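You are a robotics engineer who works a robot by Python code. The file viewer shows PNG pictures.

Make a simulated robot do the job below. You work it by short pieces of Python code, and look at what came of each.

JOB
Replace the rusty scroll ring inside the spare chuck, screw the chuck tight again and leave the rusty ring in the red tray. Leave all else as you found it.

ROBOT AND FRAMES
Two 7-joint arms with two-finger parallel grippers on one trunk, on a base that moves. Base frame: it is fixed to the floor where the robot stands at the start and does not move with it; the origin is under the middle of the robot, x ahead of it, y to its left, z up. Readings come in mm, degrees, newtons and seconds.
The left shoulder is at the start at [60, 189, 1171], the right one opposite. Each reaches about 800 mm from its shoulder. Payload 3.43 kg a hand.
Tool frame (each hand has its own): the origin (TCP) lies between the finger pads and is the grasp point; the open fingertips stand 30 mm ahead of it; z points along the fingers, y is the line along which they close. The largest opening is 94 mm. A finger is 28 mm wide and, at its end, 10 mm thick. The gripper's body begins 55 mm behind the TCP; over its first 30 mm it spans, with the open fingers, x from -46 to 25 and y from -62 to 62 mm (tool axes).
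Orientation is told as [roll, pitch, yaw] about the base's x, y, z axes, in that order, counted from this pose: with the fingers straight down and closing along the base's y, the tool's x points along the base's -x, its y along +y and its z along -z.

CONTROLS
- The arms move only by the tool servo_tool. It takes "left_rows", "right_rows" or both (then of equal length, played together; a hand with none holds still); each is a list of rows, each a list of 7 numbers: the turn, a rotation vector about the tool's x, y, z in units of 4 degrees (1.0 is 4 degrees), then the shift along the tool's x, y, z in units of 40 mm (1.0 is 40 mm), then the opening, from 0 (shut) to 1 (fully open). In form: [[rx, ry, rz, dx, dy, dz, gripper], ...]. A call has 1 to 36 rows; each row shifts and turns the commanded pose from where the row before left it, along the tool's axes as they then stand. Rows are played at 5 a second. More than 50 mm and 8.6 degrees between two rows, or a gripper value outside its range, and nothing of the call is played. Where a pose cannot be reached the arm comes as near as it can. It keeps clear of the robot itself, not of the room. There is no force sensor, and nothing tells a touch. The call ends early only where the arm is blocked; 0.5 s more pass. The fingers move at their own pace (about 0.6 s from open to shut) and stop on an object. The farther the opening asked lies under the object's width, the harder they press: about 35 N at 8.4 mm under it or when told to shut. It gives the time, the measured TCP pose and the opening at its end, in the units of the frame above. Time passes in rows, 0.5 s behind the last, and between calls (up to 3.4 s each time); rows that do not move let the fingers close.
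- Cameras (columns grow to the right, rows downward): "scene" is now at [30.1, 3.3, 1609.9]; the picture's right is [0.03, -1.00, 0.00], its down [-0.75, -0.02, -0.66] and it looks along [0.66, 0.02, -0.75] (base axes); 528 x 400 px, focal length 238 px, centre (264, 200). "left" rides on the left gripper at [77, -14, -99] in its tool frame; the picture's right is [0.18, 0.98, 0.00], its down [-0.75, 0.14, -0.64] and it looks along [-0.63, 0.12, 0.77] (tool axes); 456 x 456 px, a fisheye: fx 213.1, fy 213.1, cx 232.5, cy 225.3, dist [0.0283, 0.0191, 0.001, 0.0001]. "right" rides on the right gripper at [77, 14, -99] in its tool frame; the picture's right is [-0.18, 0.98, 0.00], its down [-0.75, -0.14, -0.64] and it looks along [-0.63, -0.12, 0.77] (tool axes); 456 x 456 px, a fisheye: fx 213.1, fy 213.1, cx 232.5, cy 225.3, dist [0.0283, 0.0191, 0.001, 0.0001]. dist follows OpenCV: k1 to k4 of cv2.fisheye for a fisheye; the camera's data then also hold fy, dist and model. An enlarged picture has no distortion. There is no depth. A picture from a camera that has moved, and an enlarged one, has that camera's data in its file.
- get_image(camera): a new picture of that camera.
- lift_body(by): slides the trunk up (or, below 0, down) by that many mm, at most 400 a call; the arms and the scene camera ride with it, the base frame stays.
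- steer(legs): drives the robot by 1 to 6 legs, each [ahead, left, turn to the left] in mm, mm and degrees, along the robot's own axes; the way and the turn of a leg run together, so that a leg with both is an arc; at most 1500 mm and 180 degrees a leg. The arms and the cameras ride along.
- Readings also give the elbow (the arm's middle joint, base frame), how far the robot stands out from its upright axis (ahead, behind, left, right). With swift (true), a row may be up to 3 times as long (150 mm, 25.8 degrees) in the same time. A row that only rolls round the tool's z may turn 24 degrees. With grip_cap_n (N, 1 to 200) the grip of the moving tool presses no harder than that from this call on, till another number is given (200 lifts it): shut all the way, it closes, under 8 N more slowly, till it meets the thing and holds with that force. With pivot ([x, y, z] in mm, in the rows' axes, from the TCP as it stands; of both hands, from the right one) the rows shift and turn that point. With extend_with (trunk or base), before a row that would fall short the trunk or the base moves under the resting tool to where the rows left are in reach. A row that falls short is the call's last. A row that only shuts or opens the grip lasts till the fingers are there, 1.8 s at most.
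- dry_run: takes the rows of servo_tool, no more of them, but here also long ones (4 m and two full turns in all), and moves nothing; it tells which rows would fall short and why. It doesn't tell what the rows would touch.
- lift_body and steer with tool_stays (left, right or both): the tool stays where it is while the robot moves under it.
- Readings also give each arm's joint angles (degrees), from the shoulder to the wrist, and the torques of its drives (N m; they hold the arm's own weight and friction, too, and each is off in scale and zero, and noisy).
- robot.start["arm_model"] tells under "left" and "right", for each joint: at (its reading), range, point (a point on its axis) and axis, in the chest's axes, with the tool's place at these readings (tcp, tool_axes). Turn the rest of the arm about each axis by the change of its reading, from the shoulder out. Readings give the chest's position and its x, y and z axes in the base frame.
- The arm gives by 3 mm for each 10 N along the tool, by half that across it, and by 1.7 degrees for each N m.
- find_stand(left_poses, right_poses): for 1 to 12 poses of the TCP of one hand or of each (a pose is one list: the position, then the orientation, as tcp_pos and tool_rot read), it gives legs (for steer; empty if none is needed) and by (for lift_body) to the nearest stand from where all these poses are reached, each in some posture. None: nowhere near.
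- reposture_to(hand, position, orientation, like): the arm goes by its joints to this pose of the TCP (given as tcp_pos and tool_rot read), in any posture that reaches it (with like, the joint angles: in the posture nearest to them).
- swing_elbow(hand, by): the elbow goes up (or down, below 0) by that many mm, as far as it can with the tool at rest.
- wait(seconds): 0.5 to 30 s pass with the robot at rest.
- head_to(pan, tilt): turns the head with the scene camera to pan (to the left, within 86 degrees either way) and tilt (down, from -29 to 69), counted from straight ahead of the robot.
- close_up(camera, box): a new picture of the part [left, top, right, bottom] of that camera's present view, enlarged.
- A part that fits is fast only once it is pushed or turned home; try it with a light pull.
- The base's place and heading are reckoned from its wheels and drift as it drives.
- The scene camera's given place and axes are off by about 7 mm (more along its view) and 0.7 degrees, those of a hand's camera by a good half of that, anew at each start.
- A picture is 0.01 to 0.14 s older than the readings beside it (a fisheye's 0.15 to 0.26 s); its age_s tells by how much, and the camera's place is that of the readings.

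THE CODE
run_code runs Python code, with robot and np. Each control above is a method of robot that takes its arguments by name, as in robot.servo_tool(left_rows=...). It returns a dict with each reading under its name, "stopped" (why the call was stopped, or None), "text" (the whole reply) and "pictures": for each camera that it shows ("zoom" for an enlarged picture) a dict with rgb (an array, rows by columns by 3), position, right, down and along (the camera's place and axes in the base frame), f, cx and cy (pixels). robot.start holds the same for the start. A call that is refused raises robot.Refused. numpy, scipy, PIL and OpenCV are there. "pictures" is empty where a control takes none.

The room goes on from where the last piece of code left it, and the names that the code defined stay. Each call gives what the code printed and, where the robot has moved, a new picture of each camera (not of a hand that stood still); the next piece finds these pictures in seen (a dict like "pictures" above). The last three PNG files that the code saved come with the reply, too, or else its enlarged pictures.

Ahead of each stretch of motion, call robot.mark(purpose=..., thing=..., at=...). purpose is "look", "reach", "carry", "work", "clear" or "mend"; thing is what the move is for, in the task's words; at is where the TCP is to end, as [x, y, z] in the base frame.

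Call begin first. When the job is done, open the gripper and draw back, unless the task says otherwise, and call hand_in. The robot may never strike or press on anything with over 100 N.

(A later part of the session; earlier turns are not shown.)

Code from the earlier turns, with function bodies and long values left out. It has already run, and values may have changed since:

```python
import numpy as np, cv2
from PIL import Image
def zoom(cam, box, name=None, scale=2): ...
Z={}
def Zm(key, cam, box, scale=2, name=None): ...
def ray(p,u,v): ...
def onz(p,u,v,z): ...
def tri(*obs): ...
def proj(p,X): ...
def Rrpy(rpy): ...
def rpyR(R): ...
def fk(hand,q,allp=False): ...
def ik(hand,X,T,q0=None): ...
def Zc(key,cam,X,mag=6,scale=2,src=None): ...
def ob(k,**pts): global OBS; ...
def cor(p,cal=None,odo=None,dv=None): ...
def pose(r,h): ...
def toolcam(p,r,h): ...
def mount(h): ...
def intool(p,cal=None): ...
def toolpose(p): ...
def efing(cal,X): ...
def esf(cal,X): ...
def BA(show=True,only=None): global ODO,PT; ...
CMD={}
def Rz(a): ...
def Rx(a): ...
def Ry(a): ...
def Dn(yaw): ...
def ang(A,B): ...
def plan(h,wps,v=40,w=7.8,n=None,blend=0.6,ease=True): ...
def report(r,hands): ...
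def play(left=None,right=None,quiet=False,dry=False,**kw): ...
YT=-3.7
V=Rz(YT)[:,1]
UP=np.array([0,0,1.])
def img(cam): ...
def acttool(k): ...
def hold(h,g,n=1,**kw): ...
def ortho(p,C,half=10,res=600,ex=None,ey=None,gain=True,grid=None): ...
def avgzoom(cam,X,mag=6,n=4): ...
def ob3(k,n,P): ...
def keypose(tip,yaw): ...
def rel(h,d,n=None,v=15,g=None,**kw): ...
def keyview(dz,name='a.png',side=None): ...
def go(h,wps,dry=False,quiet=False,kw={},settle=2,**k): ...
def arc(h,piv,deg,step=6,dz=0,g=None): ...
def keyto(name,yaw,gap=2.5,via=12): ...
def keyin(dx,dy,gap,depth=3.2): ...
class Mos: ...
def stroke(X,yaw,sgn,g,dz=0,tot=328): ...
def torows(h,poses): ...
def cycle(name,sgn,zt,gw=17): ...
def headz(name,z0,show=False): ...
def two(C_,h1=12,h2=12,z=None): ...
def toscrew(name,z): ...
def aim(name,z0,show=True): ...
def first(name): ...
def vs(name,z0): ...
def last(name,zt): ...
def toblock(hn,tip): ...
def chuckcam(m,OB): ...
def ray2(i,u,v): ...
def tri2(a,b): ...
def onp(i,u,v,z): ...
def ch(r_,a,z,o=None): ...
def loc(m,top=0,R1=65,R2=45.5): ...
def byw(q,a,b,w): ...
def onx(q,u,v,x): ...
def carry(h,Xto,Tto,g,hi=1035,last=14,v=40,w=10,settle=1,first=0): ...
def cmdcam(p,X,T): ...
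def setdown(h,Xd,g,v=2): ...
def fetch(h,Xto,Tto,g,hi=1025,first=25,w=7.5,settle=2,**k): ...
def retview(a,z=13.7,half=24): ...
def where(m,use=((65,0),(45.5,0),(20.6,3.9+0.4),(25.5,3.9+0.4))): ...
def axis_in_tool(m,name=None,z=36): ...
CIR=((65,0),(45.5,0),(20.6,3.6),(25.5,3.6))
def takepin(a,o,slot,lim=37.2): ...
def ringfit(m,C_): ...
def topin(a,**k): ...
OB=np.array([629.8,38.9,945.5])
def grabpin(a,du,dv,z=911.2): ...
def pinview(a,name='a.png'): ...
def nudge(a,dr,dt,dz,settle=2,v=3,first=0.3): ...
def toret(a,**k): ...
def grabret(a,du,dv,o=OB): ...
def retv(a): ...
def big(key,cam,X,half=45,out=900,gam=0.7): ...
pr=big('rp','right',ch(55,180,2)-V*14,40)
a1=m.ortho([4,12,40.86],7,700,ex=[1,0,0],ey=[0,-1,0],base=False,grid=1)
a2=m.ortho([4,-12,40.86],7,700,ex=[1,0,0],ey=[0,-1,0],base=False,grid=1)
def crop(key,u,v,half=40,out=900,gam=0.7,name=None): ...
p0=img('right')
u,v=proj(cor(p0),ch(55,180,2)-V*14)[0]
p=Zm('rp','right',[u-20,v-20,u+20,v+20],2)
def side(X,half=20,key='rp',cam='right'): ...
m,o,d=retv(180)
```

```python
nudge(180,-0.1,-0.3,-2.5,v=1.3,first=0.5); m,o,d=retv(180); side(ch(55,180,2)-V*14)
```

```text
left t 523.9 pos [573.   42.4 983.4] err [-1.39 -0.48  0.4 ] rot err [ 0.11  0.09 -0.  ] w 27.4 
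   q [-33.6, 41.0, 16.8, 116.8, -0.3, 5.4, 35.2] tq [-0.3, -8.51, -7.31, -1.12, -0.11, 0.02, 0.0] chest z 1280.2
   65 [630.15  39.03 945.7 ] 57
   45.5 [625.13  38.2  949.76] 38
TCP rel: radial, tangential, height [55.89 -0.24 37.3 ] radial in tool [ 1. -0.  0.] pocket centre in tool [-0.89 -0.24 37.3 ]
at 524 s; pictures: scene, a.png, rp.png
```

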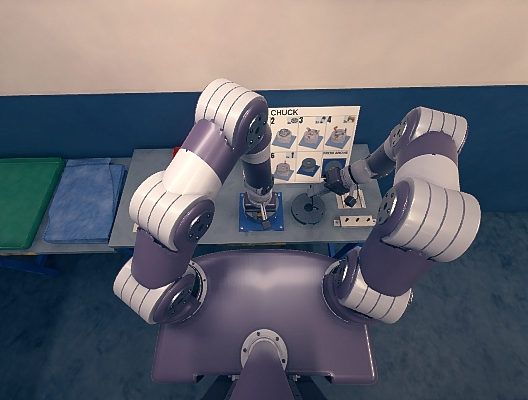

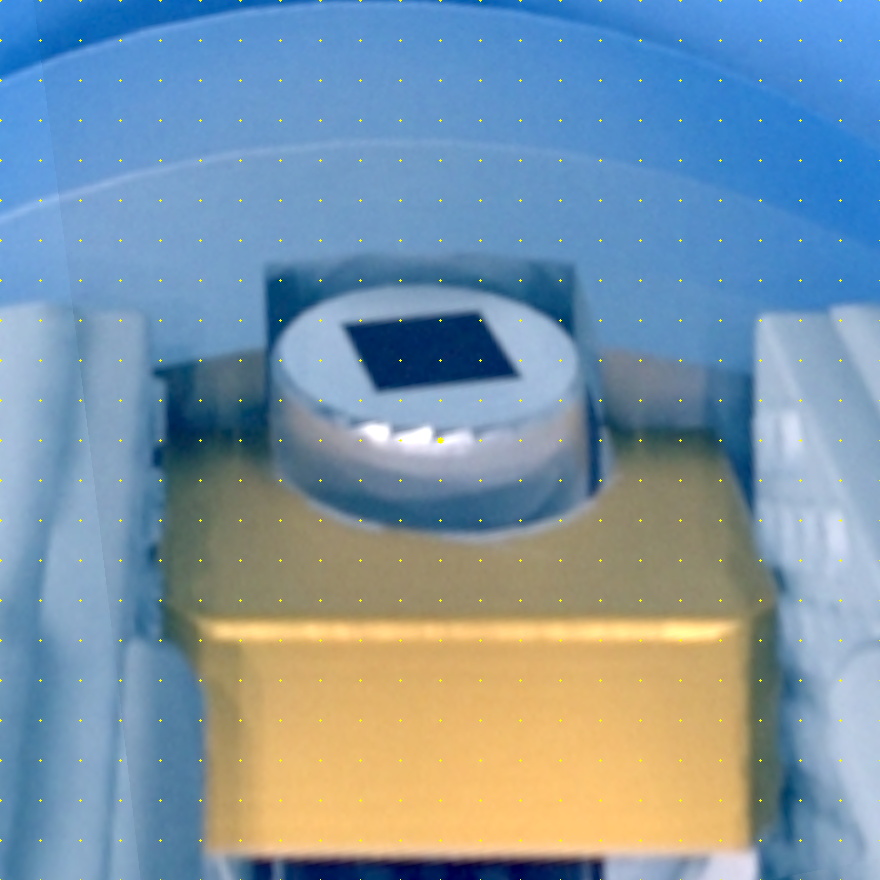

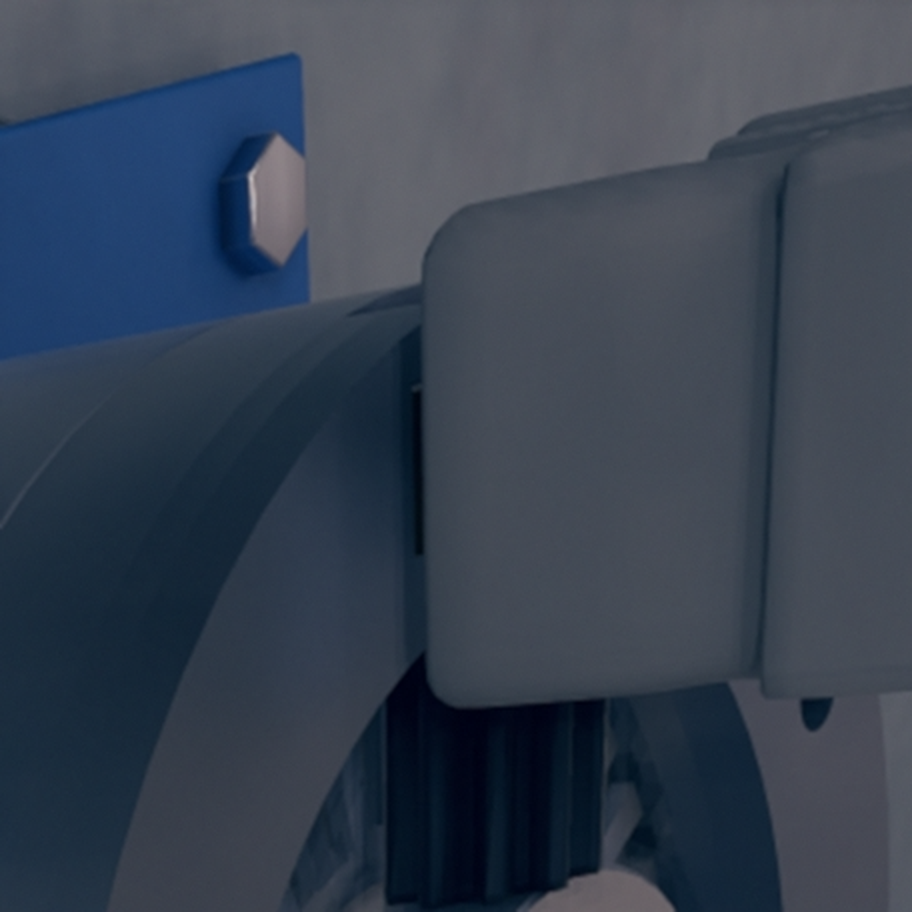

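```python
nudge(180,0.0,0.2,-4.6,v=2,first=0.5); m,o,d=retv(180)
Image.fromarray(m.ortho([0,0,d[2]-13.7],22,880,ex=[1,0,0],ey=[0,-1,0],base=False,grid=2)).save('b.png')
```

```text
left t 525.0 pos [571.8  41.9 980.7] err [-2.58 -0.78  2.3 ] rot err [ 0.11  0.09 -0.  ] w 27.4 
   q [-33.5, 41.5, 16.9, 116.5, -0.1, 5.1, 35.0] tq [-0.12, -7.29, -6.46, -1.15, -0.04, 0.09, -0.07] chest z 1280.3
   65 [630.67  38.62 942.91] 52
   45.5 [633.68  37.97 944.59] 37
TCP rel: radial, tangential, height [57.7  -0.61 34.79] radial in tool [ 1. -0.  0.] pocket centre in tool [-2.7  -0.61 34.79]
at 525 s; pictures: scene, a.png, b.png
```

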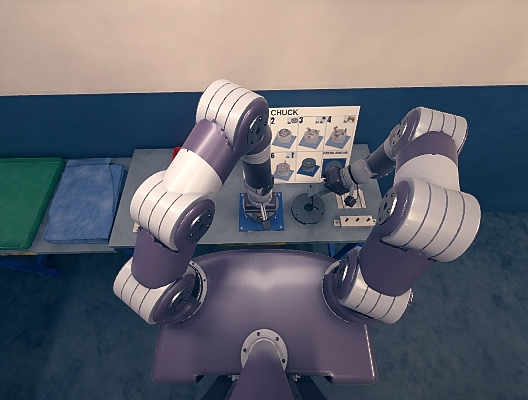

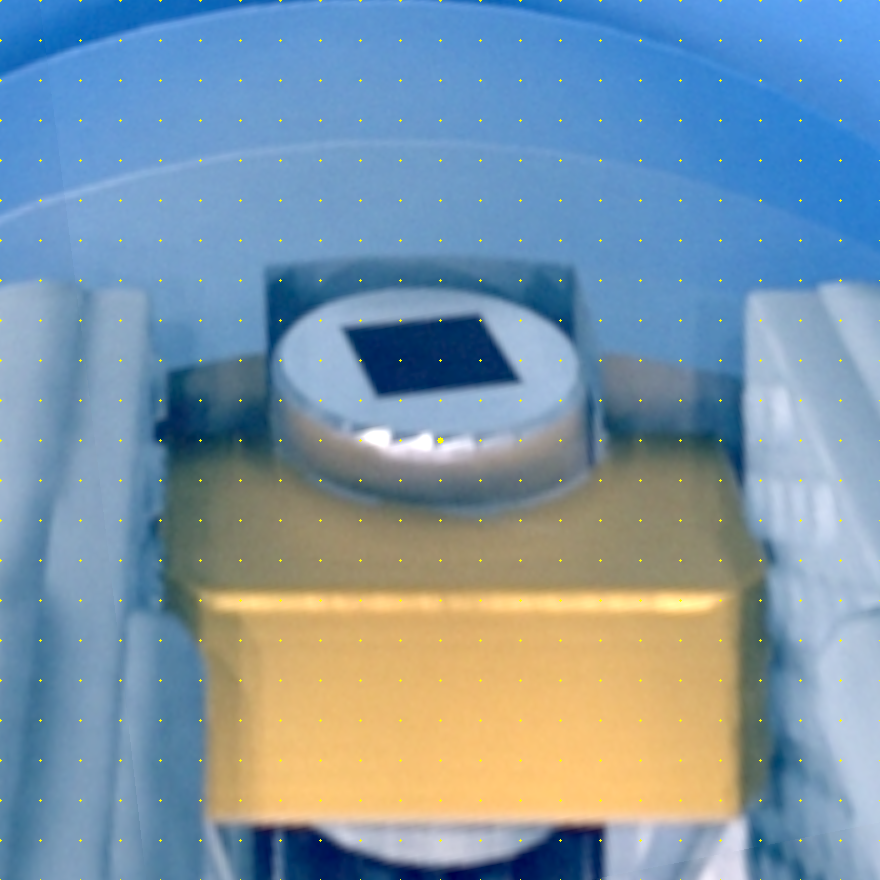

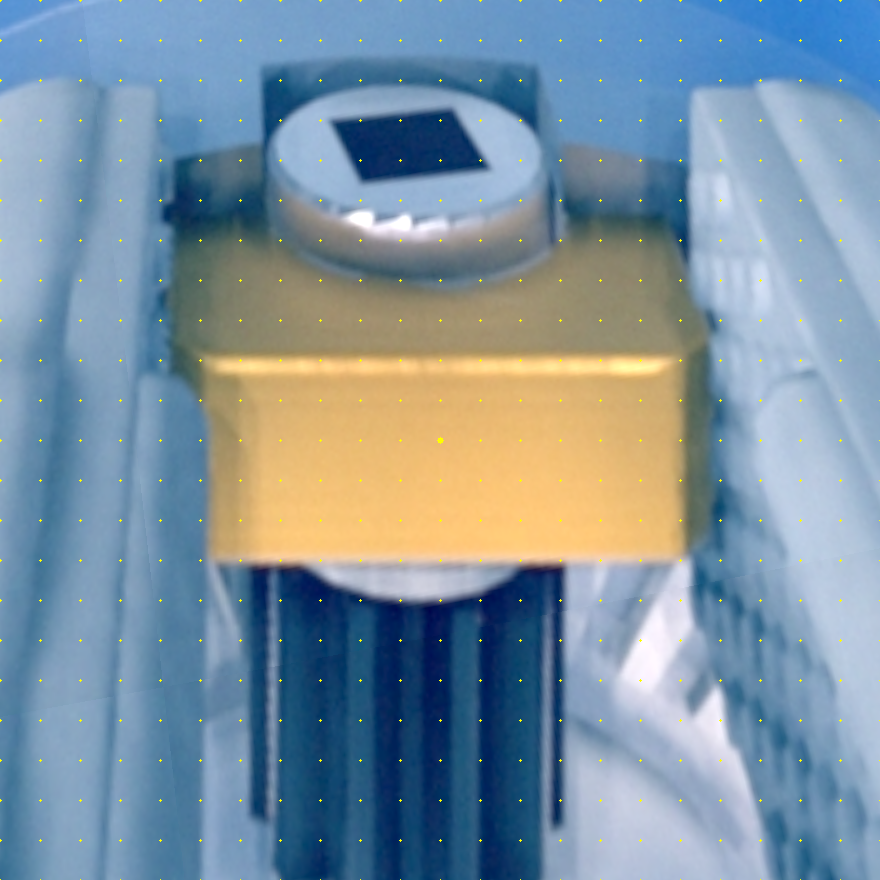

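```python
robot.mark(purpose='clear',thing='front retainer',at=(CMD['left'][0]+UP*25).tolist())
X,T,_=CMD['left']; play(left=[(X+UP*1.8,T,37)]*2,quiet=True)
m=Mos('left'); Image.fromarray(m.ortho([0,0,21],26,780,ex=[1,0,0],ey=[0,-1,0],base=False,grid=2)).save('c.png')
toret(60)
```

```text
dry 16 every row is in reach
left t 529.7 pos [684.9 393.7 911.7] err [-0.97 -1.17 -0.6 ] rot err [ 0.11  0.09 -0.2 ] w 37.3 
   q [28.1, 58.6, 14.8, 94.2, -0.5, 12.4, -26.2] tq [-0.21, -10.36, -8.12, -2.01, -0.12, 0.09, -0.02] chest z 1280.5
at 530 s; pictures: scene, left, c.png, a.png
```

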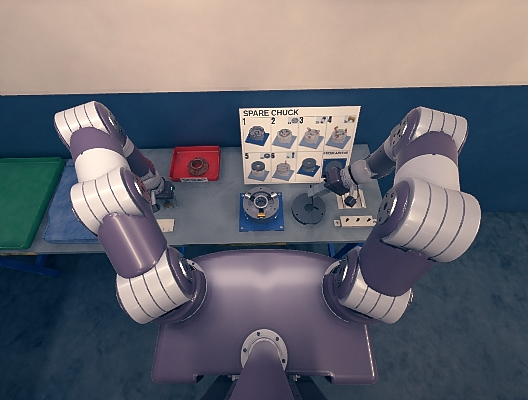

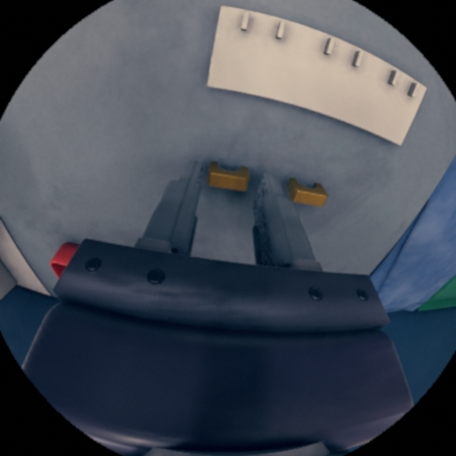

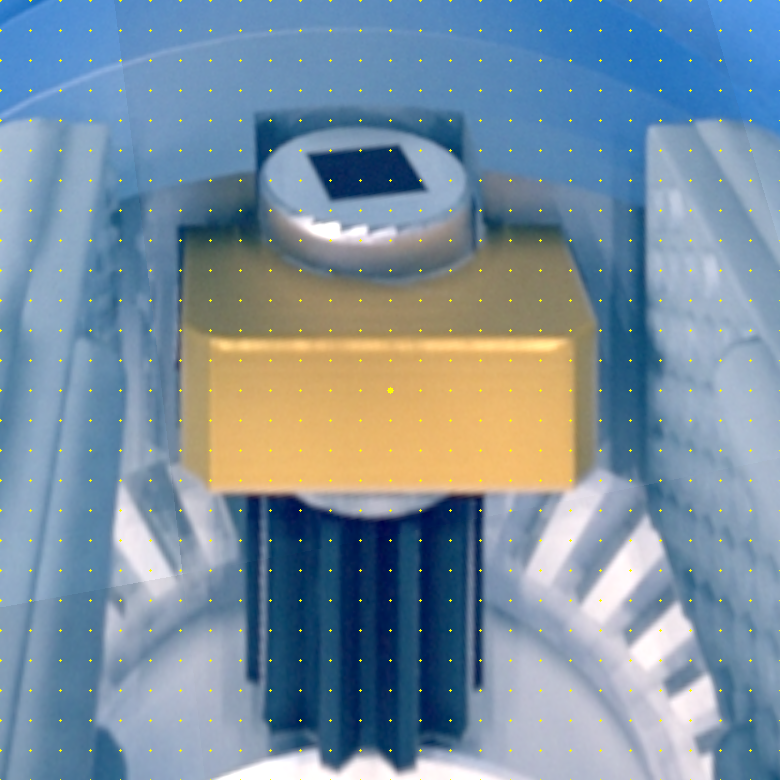

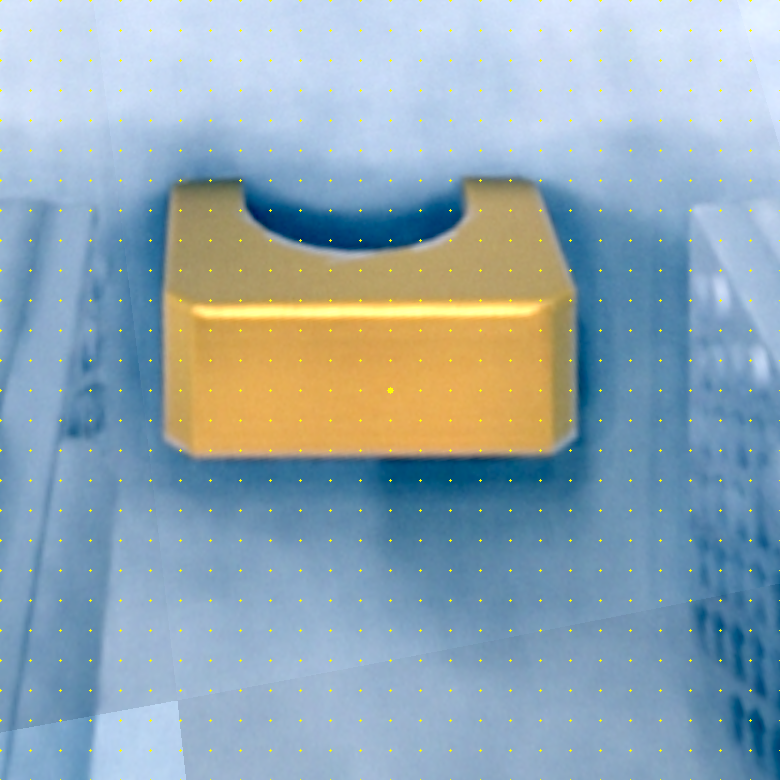

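```python
def where2(m,use=CIR[:2],O=None):
    out=[]; O=OB if O is None else O
    for R_,z in use:
        try:
            c,Ra,sd,n=m.circle(O+UP*z,R_,3,angs=np.arange(0,360,3)); cam=m.cam0(); o=cam+(c-cam)*R_/Ra-UP*z; print('  ',R_,o,n); out.append((o,n))
        except Exception as e: print('  fit failed',R_)
    best=max(out,key=lambda t:t[1]); good=[(o,n) for o,n in out if np.linalg.norm(o-best[0])<0.8]
    return sum(o*n for o,n in good)/sum(n for o,n in good)
def retv(a):
    m=Mos('left'); o=where2(m); X,T,_=CMD['left']; e=Rz(YT+a); d=e.T@(X-o); print('TCP rel: radial, tangential, height',d, 'radial in tool',T.T@e[:,0], 'pocket centre in tool',T.T@(ch(55,a,0,o)-X))
    Image.fromarray(m.ortho([4,0,d[2]],22,880,ex=[1,0,0],ey=[0,-1,0],base=False,grid=2)).save('a.png'); return m,o,d
m,o,d=grabret(60,-0.3,-1.1,o=OB+[0.6,0.4,0.7])
Image.fromarray(m.ortho([4,0,40.5],22,880,ex=[1,0,0],ey=[0,-1,0],base=False,grid=2)).save('b.png')
```

```text
left t 531.8 pos [682.6 392.7 899.5] err [-2.9 -1.1  0.2] rot err [-0.19  0.11 -0.1 ] w 27.4 
   q [28.1, 60.5, 15.2, 92.9, 0.2, 11.4, -27.1] tq [-0.38, -10.09, -8.63, -2.44, -0.05, 0.18, -0.04] chest z 1280.5
dry 18 every row is in reach
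left t 536.1 pos [658.5  82.9 994.4] err [-2.42 -2.16  1.2 ] rot err [ 0.28 -0.31 -0.  ] w 27.3 
   q [-20.2, 42.1, 16.6, 105.5, -1.0, 15.6, 82.4] tq [-0.16, -9.42, -8.33, -2.25, -0.17, 0.1, 0.04] chest z 1280.3
   65 [630.34  41.14 945.34] 80
   45.5 [630.43  41.19 945.39] 79
TCP rel: radial, tangential, height [53.46 -1.05 47.83] radial in tool [-1. -0.  0.] pocket centre in tool [-1.54  1.05 47.83]
at 536 s; pictures: scene, left, a.png, b.png
```

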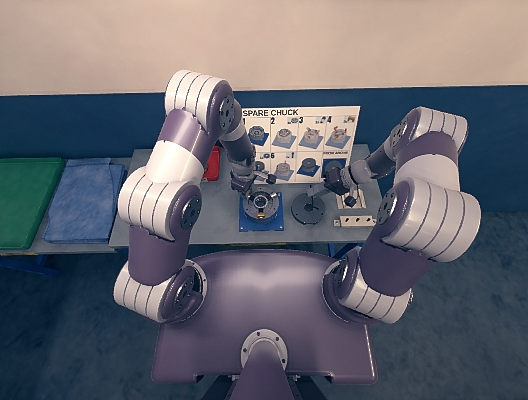

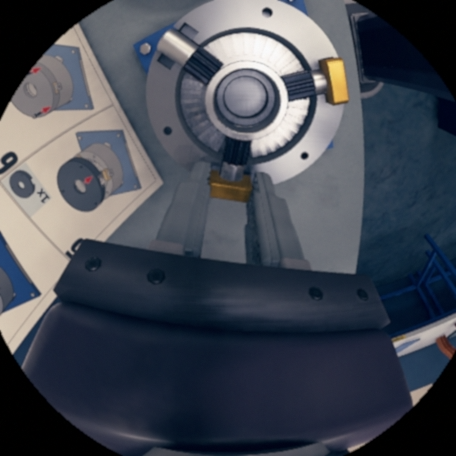

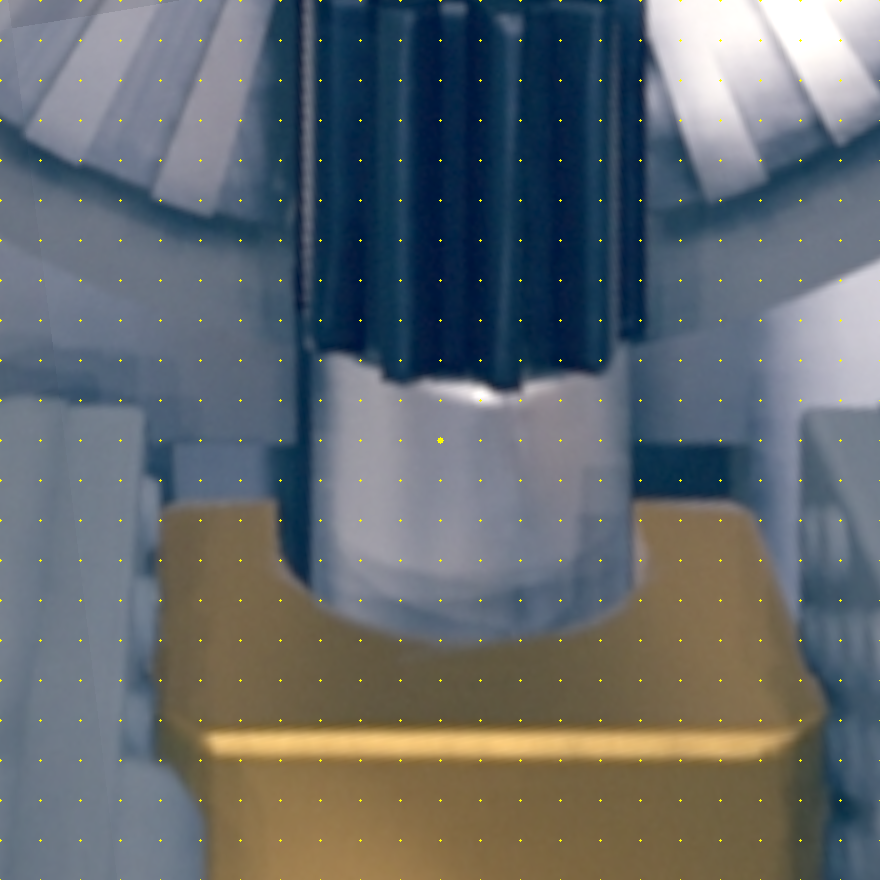

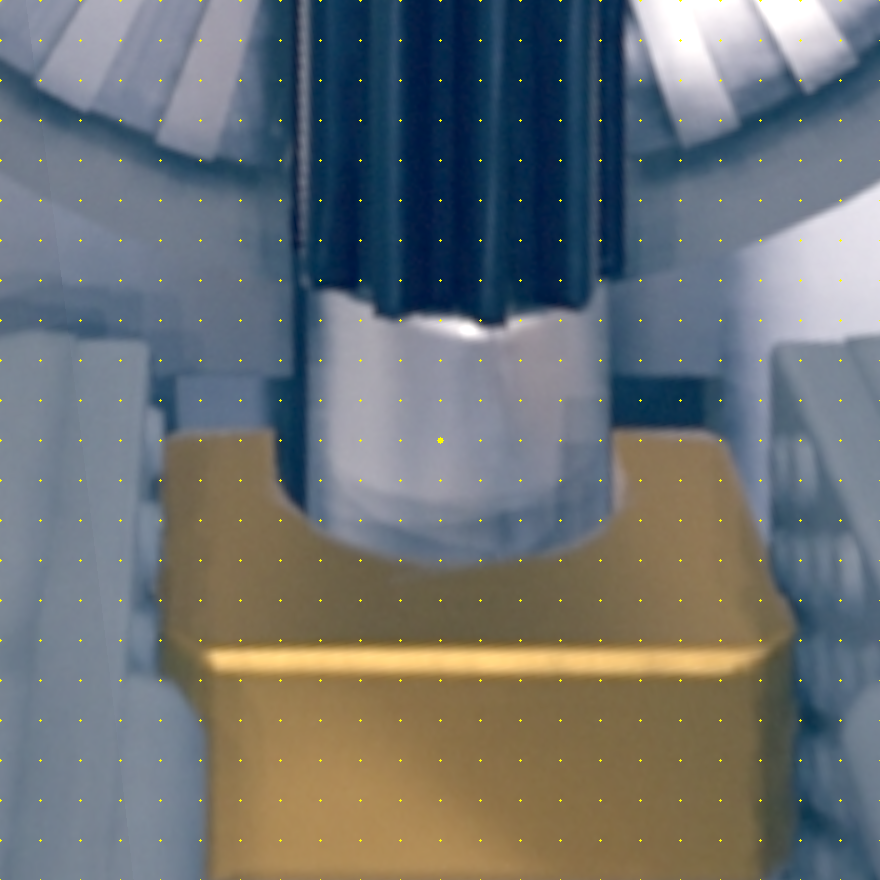

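```python
nudge(60,0.15,0.2,-5.4,v=2.5); m,o,d=retv(60)
```

```text
left t 537.2 pos [658.3  84.5 988.8] err [-2.53 -0.79  1.  ] rot err [ 0.28 -0.31 -0.  ] w 27.3 
   q [-20.1, 42.9, 16.9, 105.0, -1.1, 15.0, 82.5] tq [-0.29, -9.47, -8.63, -2.26, -0.1, 0.06, -0.02] chest z 1280.3
   65 [629.8   39.47 945.64] 78
   45.5 [629.9   39.54 945.69] 80
TCP rel: radial, tangential, height [55.28 -0.37 42.13] radial in tool [-1. -0.  0.] pocket centre in tool [ 0.28  0.37 42.13]
at 537 s; pictures: scene, left, a.png
```

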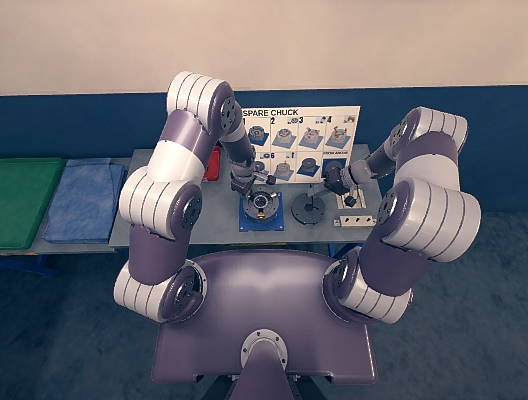

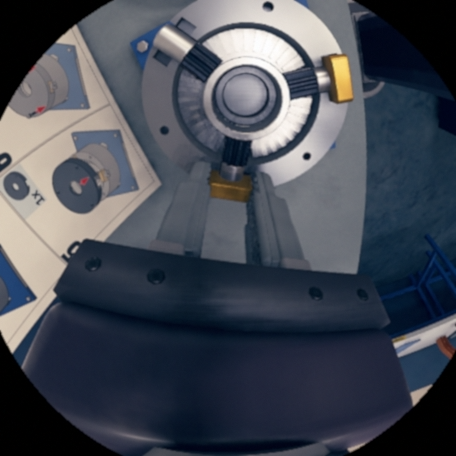

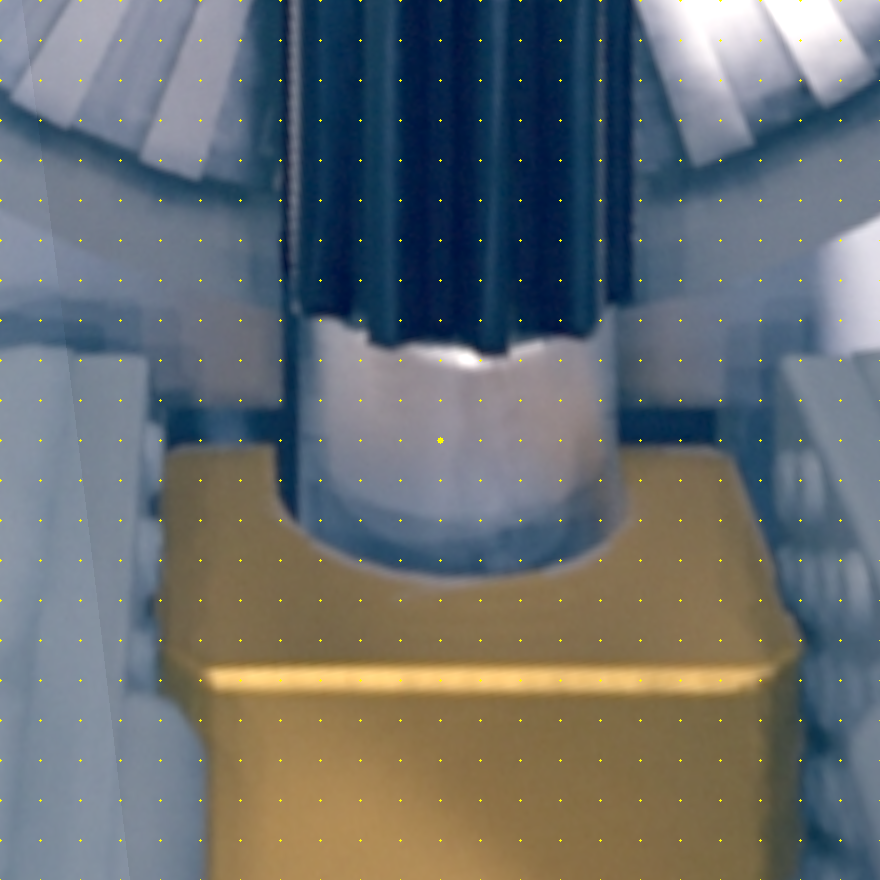

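```python
robot.mark(purpose='work',thing='back left retainer, pressed into its pocket',at=ch(55,60,34).tolist())
nudge(60,-0.7,0.2,-2.8,v=1.3,first=0.3); m,o,d=retv(60)
```

```text
left t 538.3 pos [658.6  84.3 984.6] err [-1.68 -0.52 -0.4 ] rot err [ 0.22 -0.39 -0.  ] w 27.3 
   q [-20.2, 43.4, 17.2, 104.8, -1.1, 14.5, 82.6] tq [-0.27, -9.45, -8.36, -2.26, -0.11, 0.11, 0.03] chest z 1280.3
   65 [630.14  39.09 946.35] 75
   45.5 [630.24  39.14 946.41] 81
TCP rel: radial, tangential, height [54.72  0.33 38.62] radial in tool [-1. -0.  0.] pocket centre in tool [-0.28 -0.33 38.62]
at 538 s; pictures: scene, left, a.png
```

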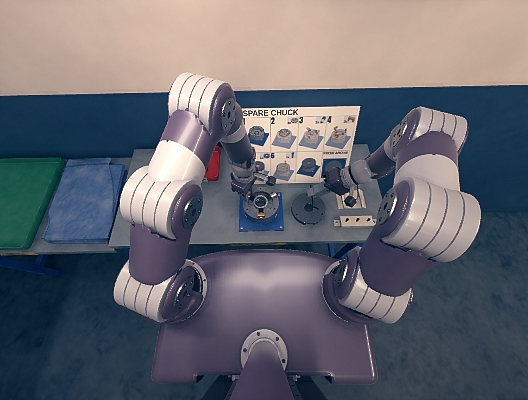

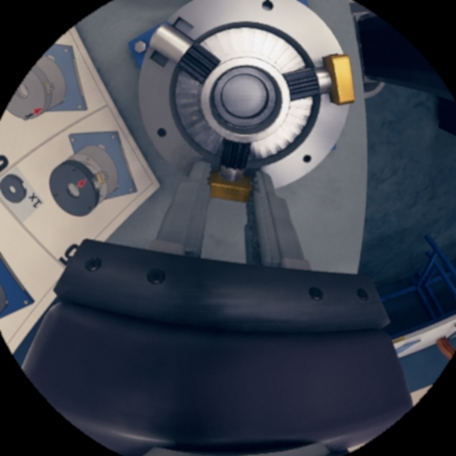

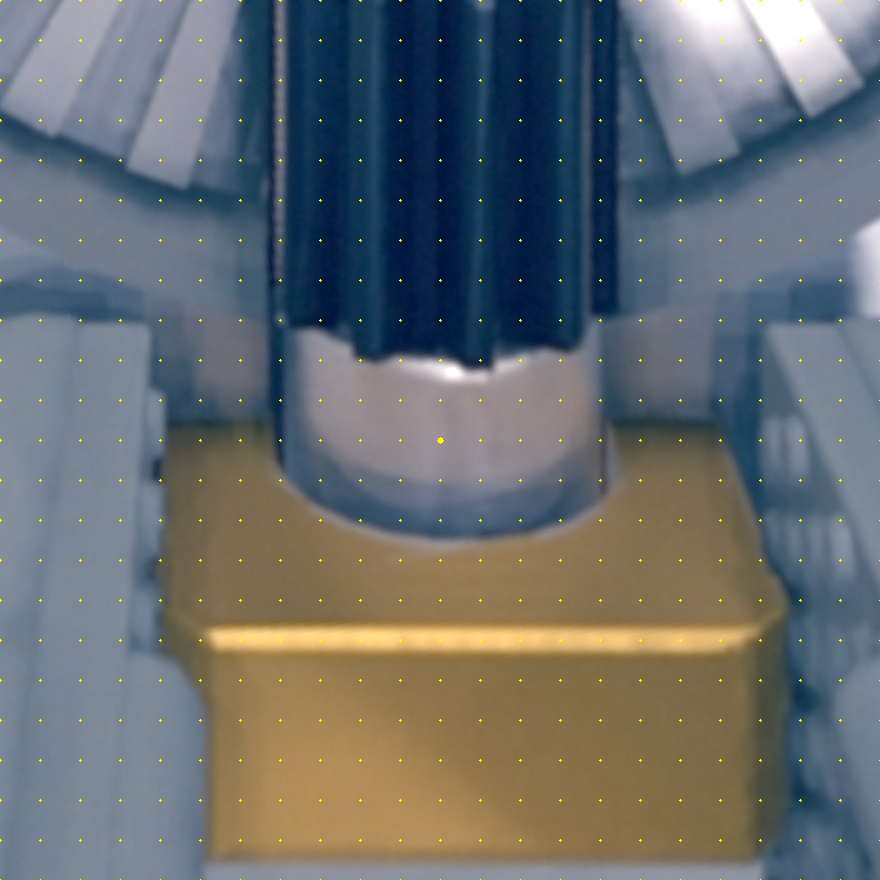

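```python
nudge(60,0.0,-0.3,-5.4,v=2.2,first=0.5); m,o,d=retv(60)
```

```text
left t 539.4 pos [659.3  84.9 980.9] err [-1.23  0.24  1.3 ] rot err [ 0.28 -0.31 -0.  ] w 27.3 
   q [-20.1, 44.1, 17.3, 104.2, -1.0, 14.3, 82.4] tq [0.0, -8.8, -8.04, -2.4, 0.0, 0.07, -0.08] chest z 1280.3
   65 [629.96  39.29 944.86] 74
   45.5 [630.08  39.34 944.99] 86
TCP rel: radial, tangential, height [54.64 -0.23 34.67] radial in tool [-1. -0.  0.] pocket centre in tool [-0.36  0.23 34.67]
at 539 s; pictures: scene, left, a.png
```

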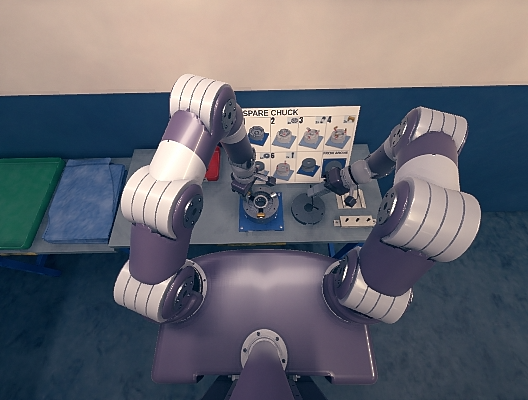

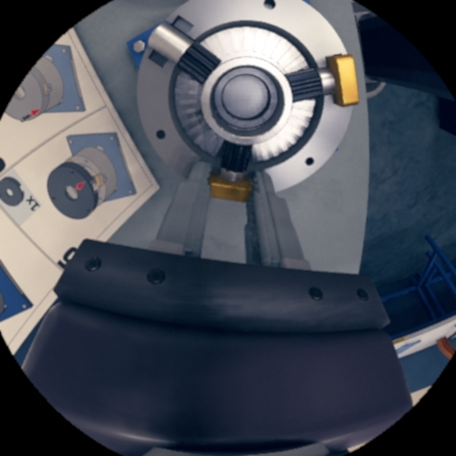

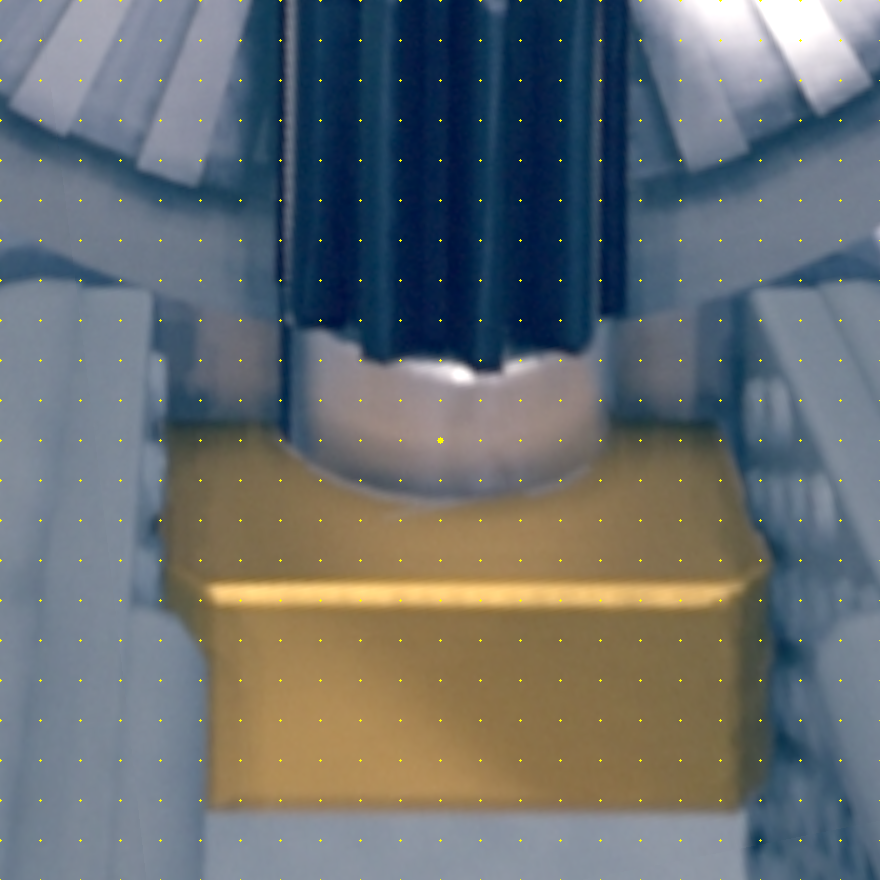

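```python
robot.mark(purpose='clear',thing='back left retainer',at=(CMD['left'][0]+UP*25).tolist())
X,T,_=CMD['left']; play(left=[(X+UP*1.2,T,37)]*2,quiet=True)
m=Mos('left'); o=where2(m); Image.fromarray(m.ortho(o+UP*0,70,980,grid=5)).save('c.png')
toret(-60)
```

```text
65 [629.91  40.   946.03] 76
   45.5 [629.98  40.08 946.11] 82
dry 17 every row is in reach
left t 544.3 pos [689.8 452.6 913. ] err [ 0.06 -2.15  0.7 ] rot err [ 0.09 -0.11  0.1 ] w 37.3 
   q [35.4, 60.0, 16.1, 85.4, 0.4, 18.4, -34.2] tq [-0.32, -10.95, -9.03, -2.73, -0.11, 0.05, -0.01] chest z 1280.4
at 544 s; pictures: scene, left, c.png, a.png
```

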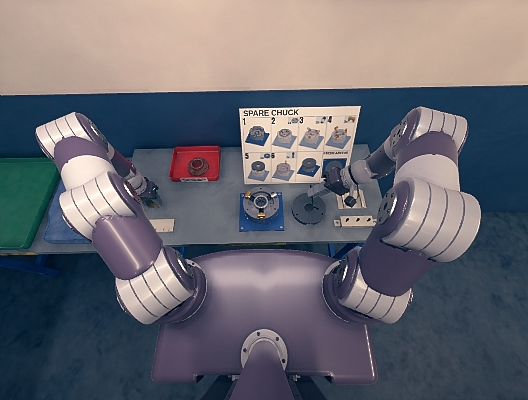

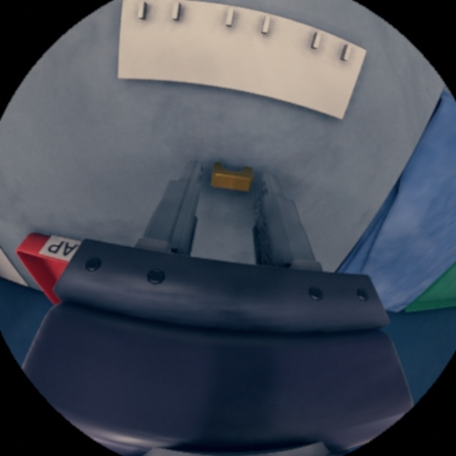

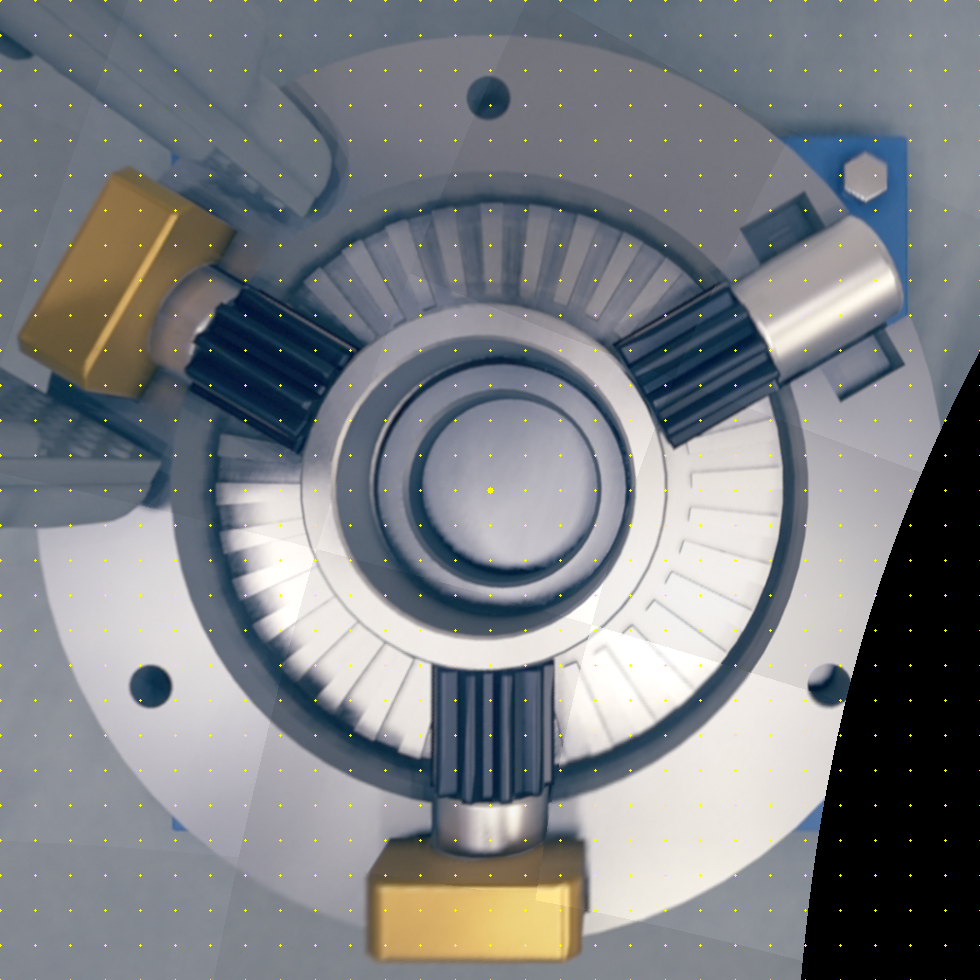

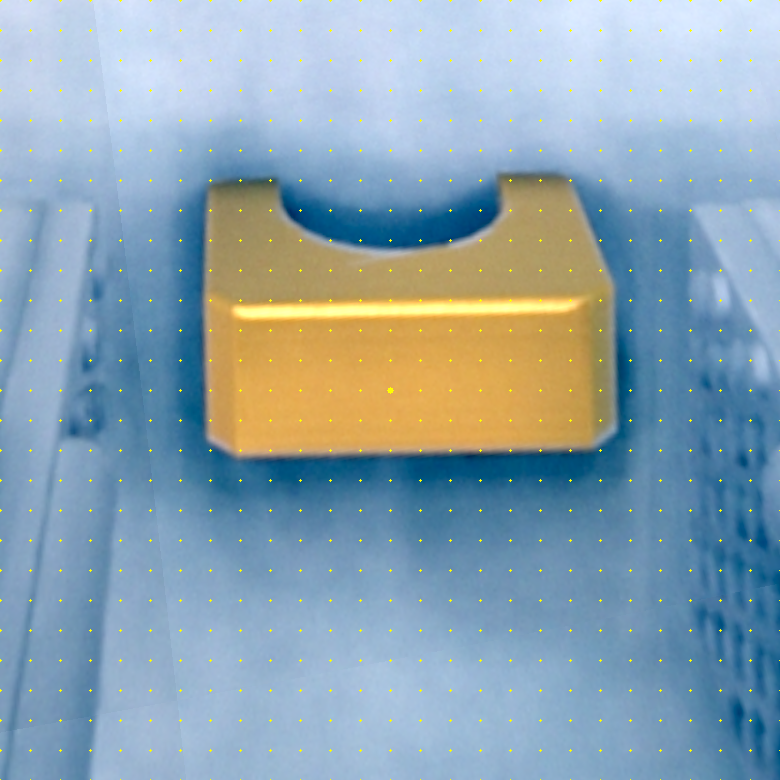

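```python
m,o,d=grabret(-60,-0.5,1.3,o=OB+[0.2,0.6,0.4])
Image.fromarray(m.ortho([4,0,40.5],22,880,ex=[1,0,0],ey=[0,-1,0],base=False,grid=2)).save('b.png')
```

```text
left t 546.1 pos [688.7 456.1 900.5] err [-0.63  0.02  1.2 ] rot err [-0.18  0.31  0.1 ] w 27.1 
   q [35.7, 62.4, 15.9, 83.2, 0.3, 18.7, -34.5] tq [0.05, -10.33, -9.3, -3.04, -0.11, 0.19, -0.03] chest z 1280.4
dry 22 every row is in reach
left t 551.3 pos [651.9  -9.9 994.1] err [-2.47 -0.09  1.2 ] rot err [ 0.04 -0.09 -0.  ] w 27.0 
   q [-32.3, 45.3, 17.6, 93.5, -0.3, 23.4, -26.1] tq [-0.13, -9.94, -9.32, -3.11, -0.17, 0.15, 0.05] chest z 1279.8
   65 [630.68  38.99 945.22] 76
   45.5 [630.74  39.02 945.35] 103
TCP rel: radial, tangential, height [54.24 -0.42 47.6 ] radial in tool [-1.  0.  0.] pocket centre in tool [-0.76  0.42 47.6 ]
at 551 s; pictures: scene, left, a.png, b.png
```

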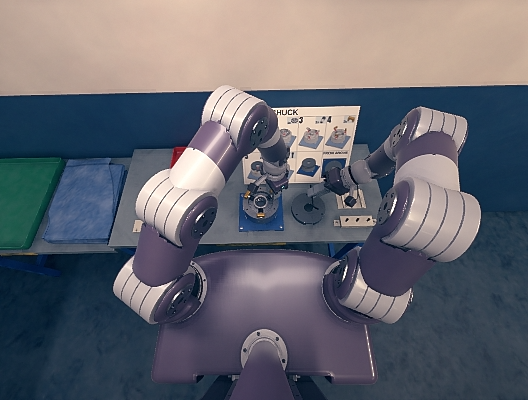

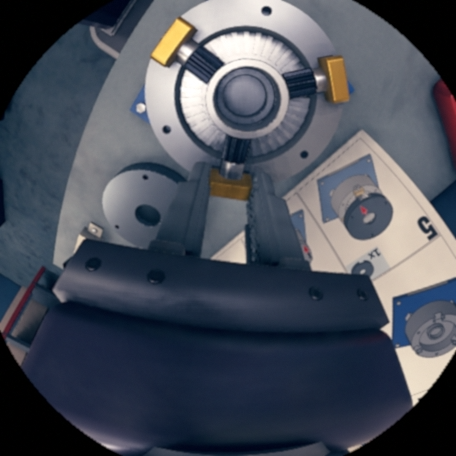

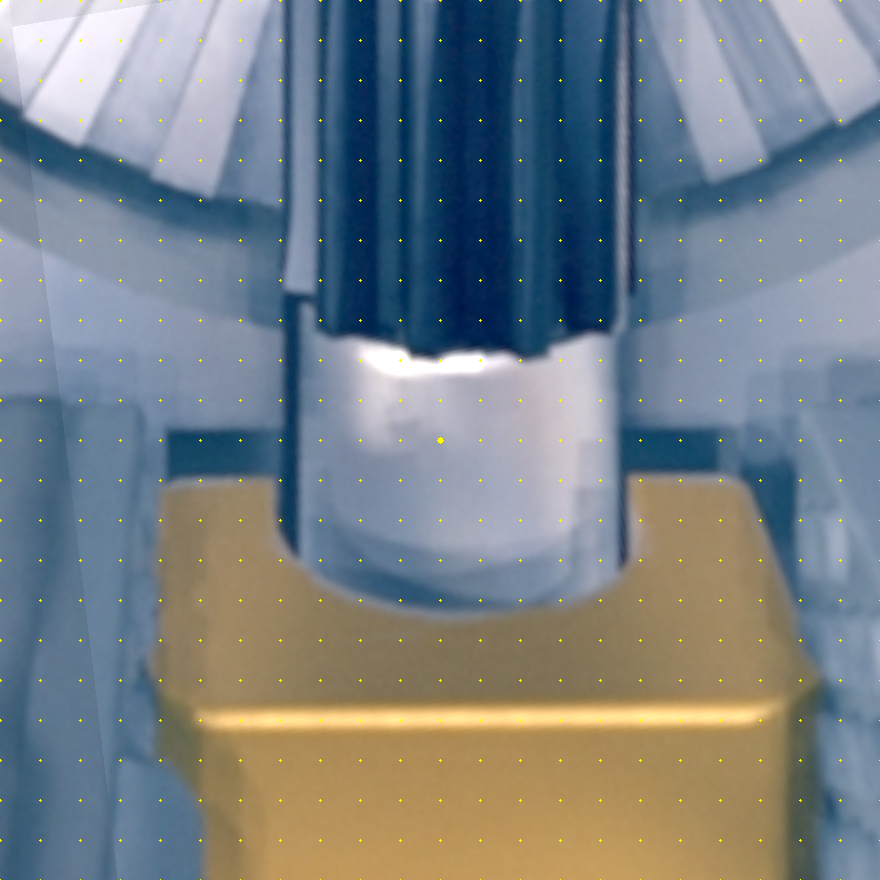

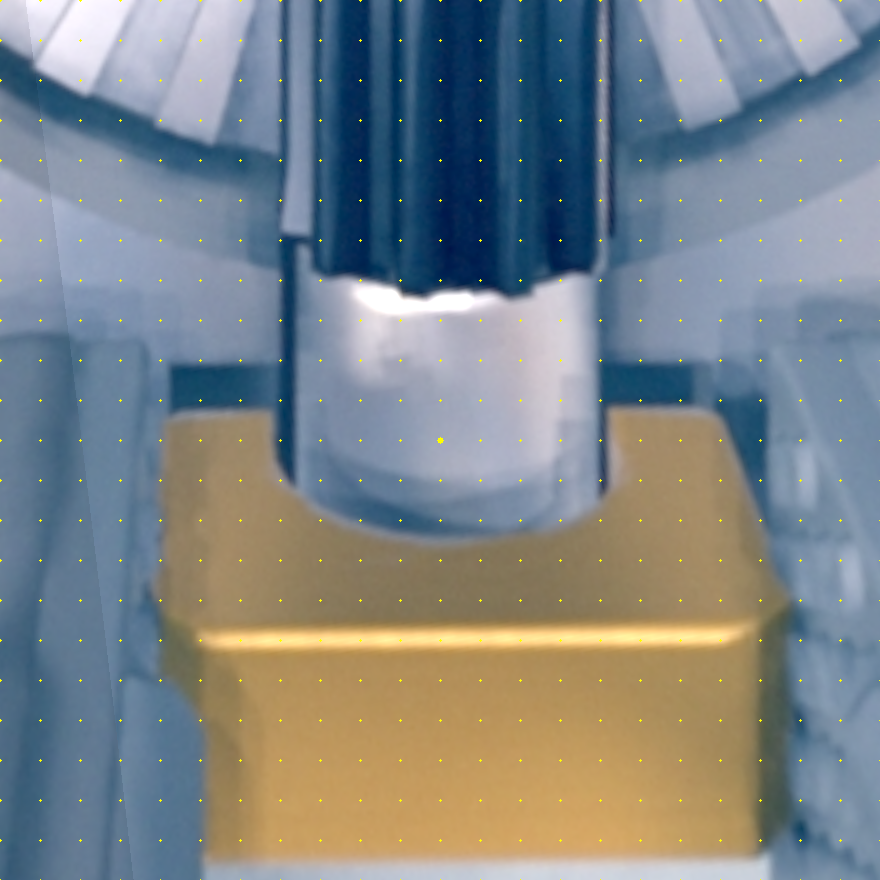

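```python
X,T,g=CMD['left']; e=Rz(YT-60); Xa=X+e@[1.0,0.1,0]; T2=Dn(YT-60.4)
go('left',[(Xa-UP*1.5,T2,g,2.5),(Xa-UP*5.0,T2,g,2.5)],blend=0,ease=False); m,o,d=retv(-60)
```

```text
left t 552.4 pos [654.  -12.7 988.6] err [-0.9  -2.04  0.7 ] rot err [ 0.13 -0.05 -0.1 ] w 27.0 
   q [-32.4, 46.2, 17.6, 92.6, -0.4, 23.5, -26.3] tq [-0.38, -10.29, -9.2, -3.06, -0.1, 0.11, -0.01] chest z 1279.8
   65 [629.76  38.21 944.64] 68
   45.5 [629.79  38.27 944.77] 100
TCP rel: radial, tangential, height [54.97  0.86 43.18] radial in tool [-1.    0.01  0.  ] pocket centre in tool [-0.03 -0.86 43.18]
at 552 s; pictures: scene, left, a.png
```

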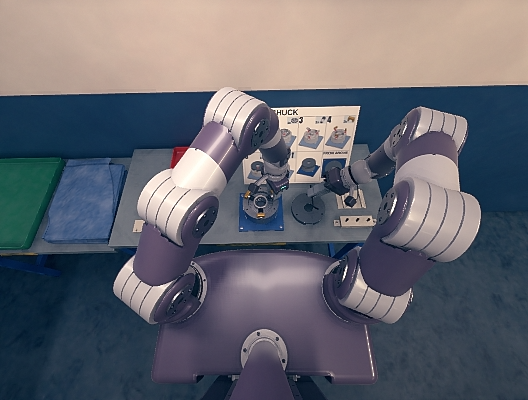

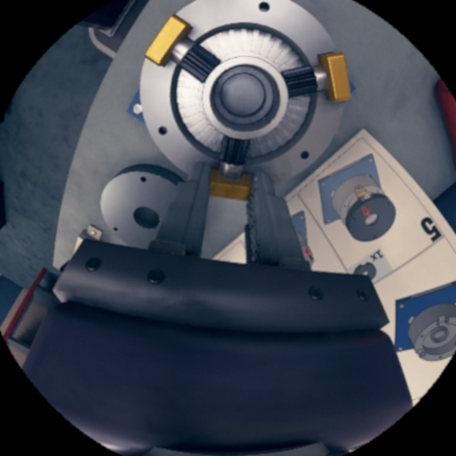

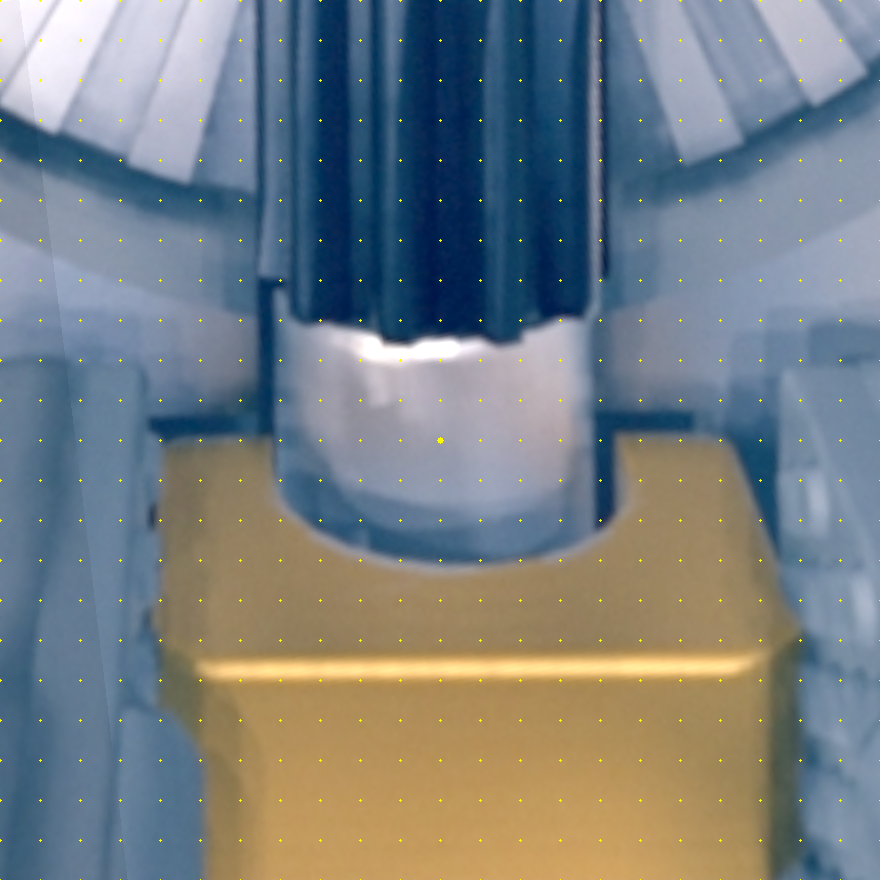

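```python
robot.mark(purpose='work',thing='back right retainer, pressed into its pocket',at=ch(55,-60,34).tolist())
nudge(-60,0.5,-0.6,-3.2,v=1.3,first=0.3); m,o,d=retv(-60)
```

```text
left t 553.5 pos [651.2 -12.5 988.1] err [-3.39 -1.13  3.4 ] rot err [ 0.18 -0.14 -0.2 ] w 27.0 
   q [-32.6, 46.5, 17.6, 92.4, -0.5, 23.4, -26.0] tq [-0.22, -8.58, -7.99, -3.31, -0.12, -0.04, 0.02] chest z 1279.9
   65 [630.15  38.29 942.96] 68
   45.5 [630.24  38.34 943.06] 98
TCP rel: radial, tangential, height [55.35 -0.16 41.68] radial in tool [-1.    0.01  0.  ] pocket centre in tool [ 0.35  0.16 41.68]
at 554 s; pictures: scene, a.png
```

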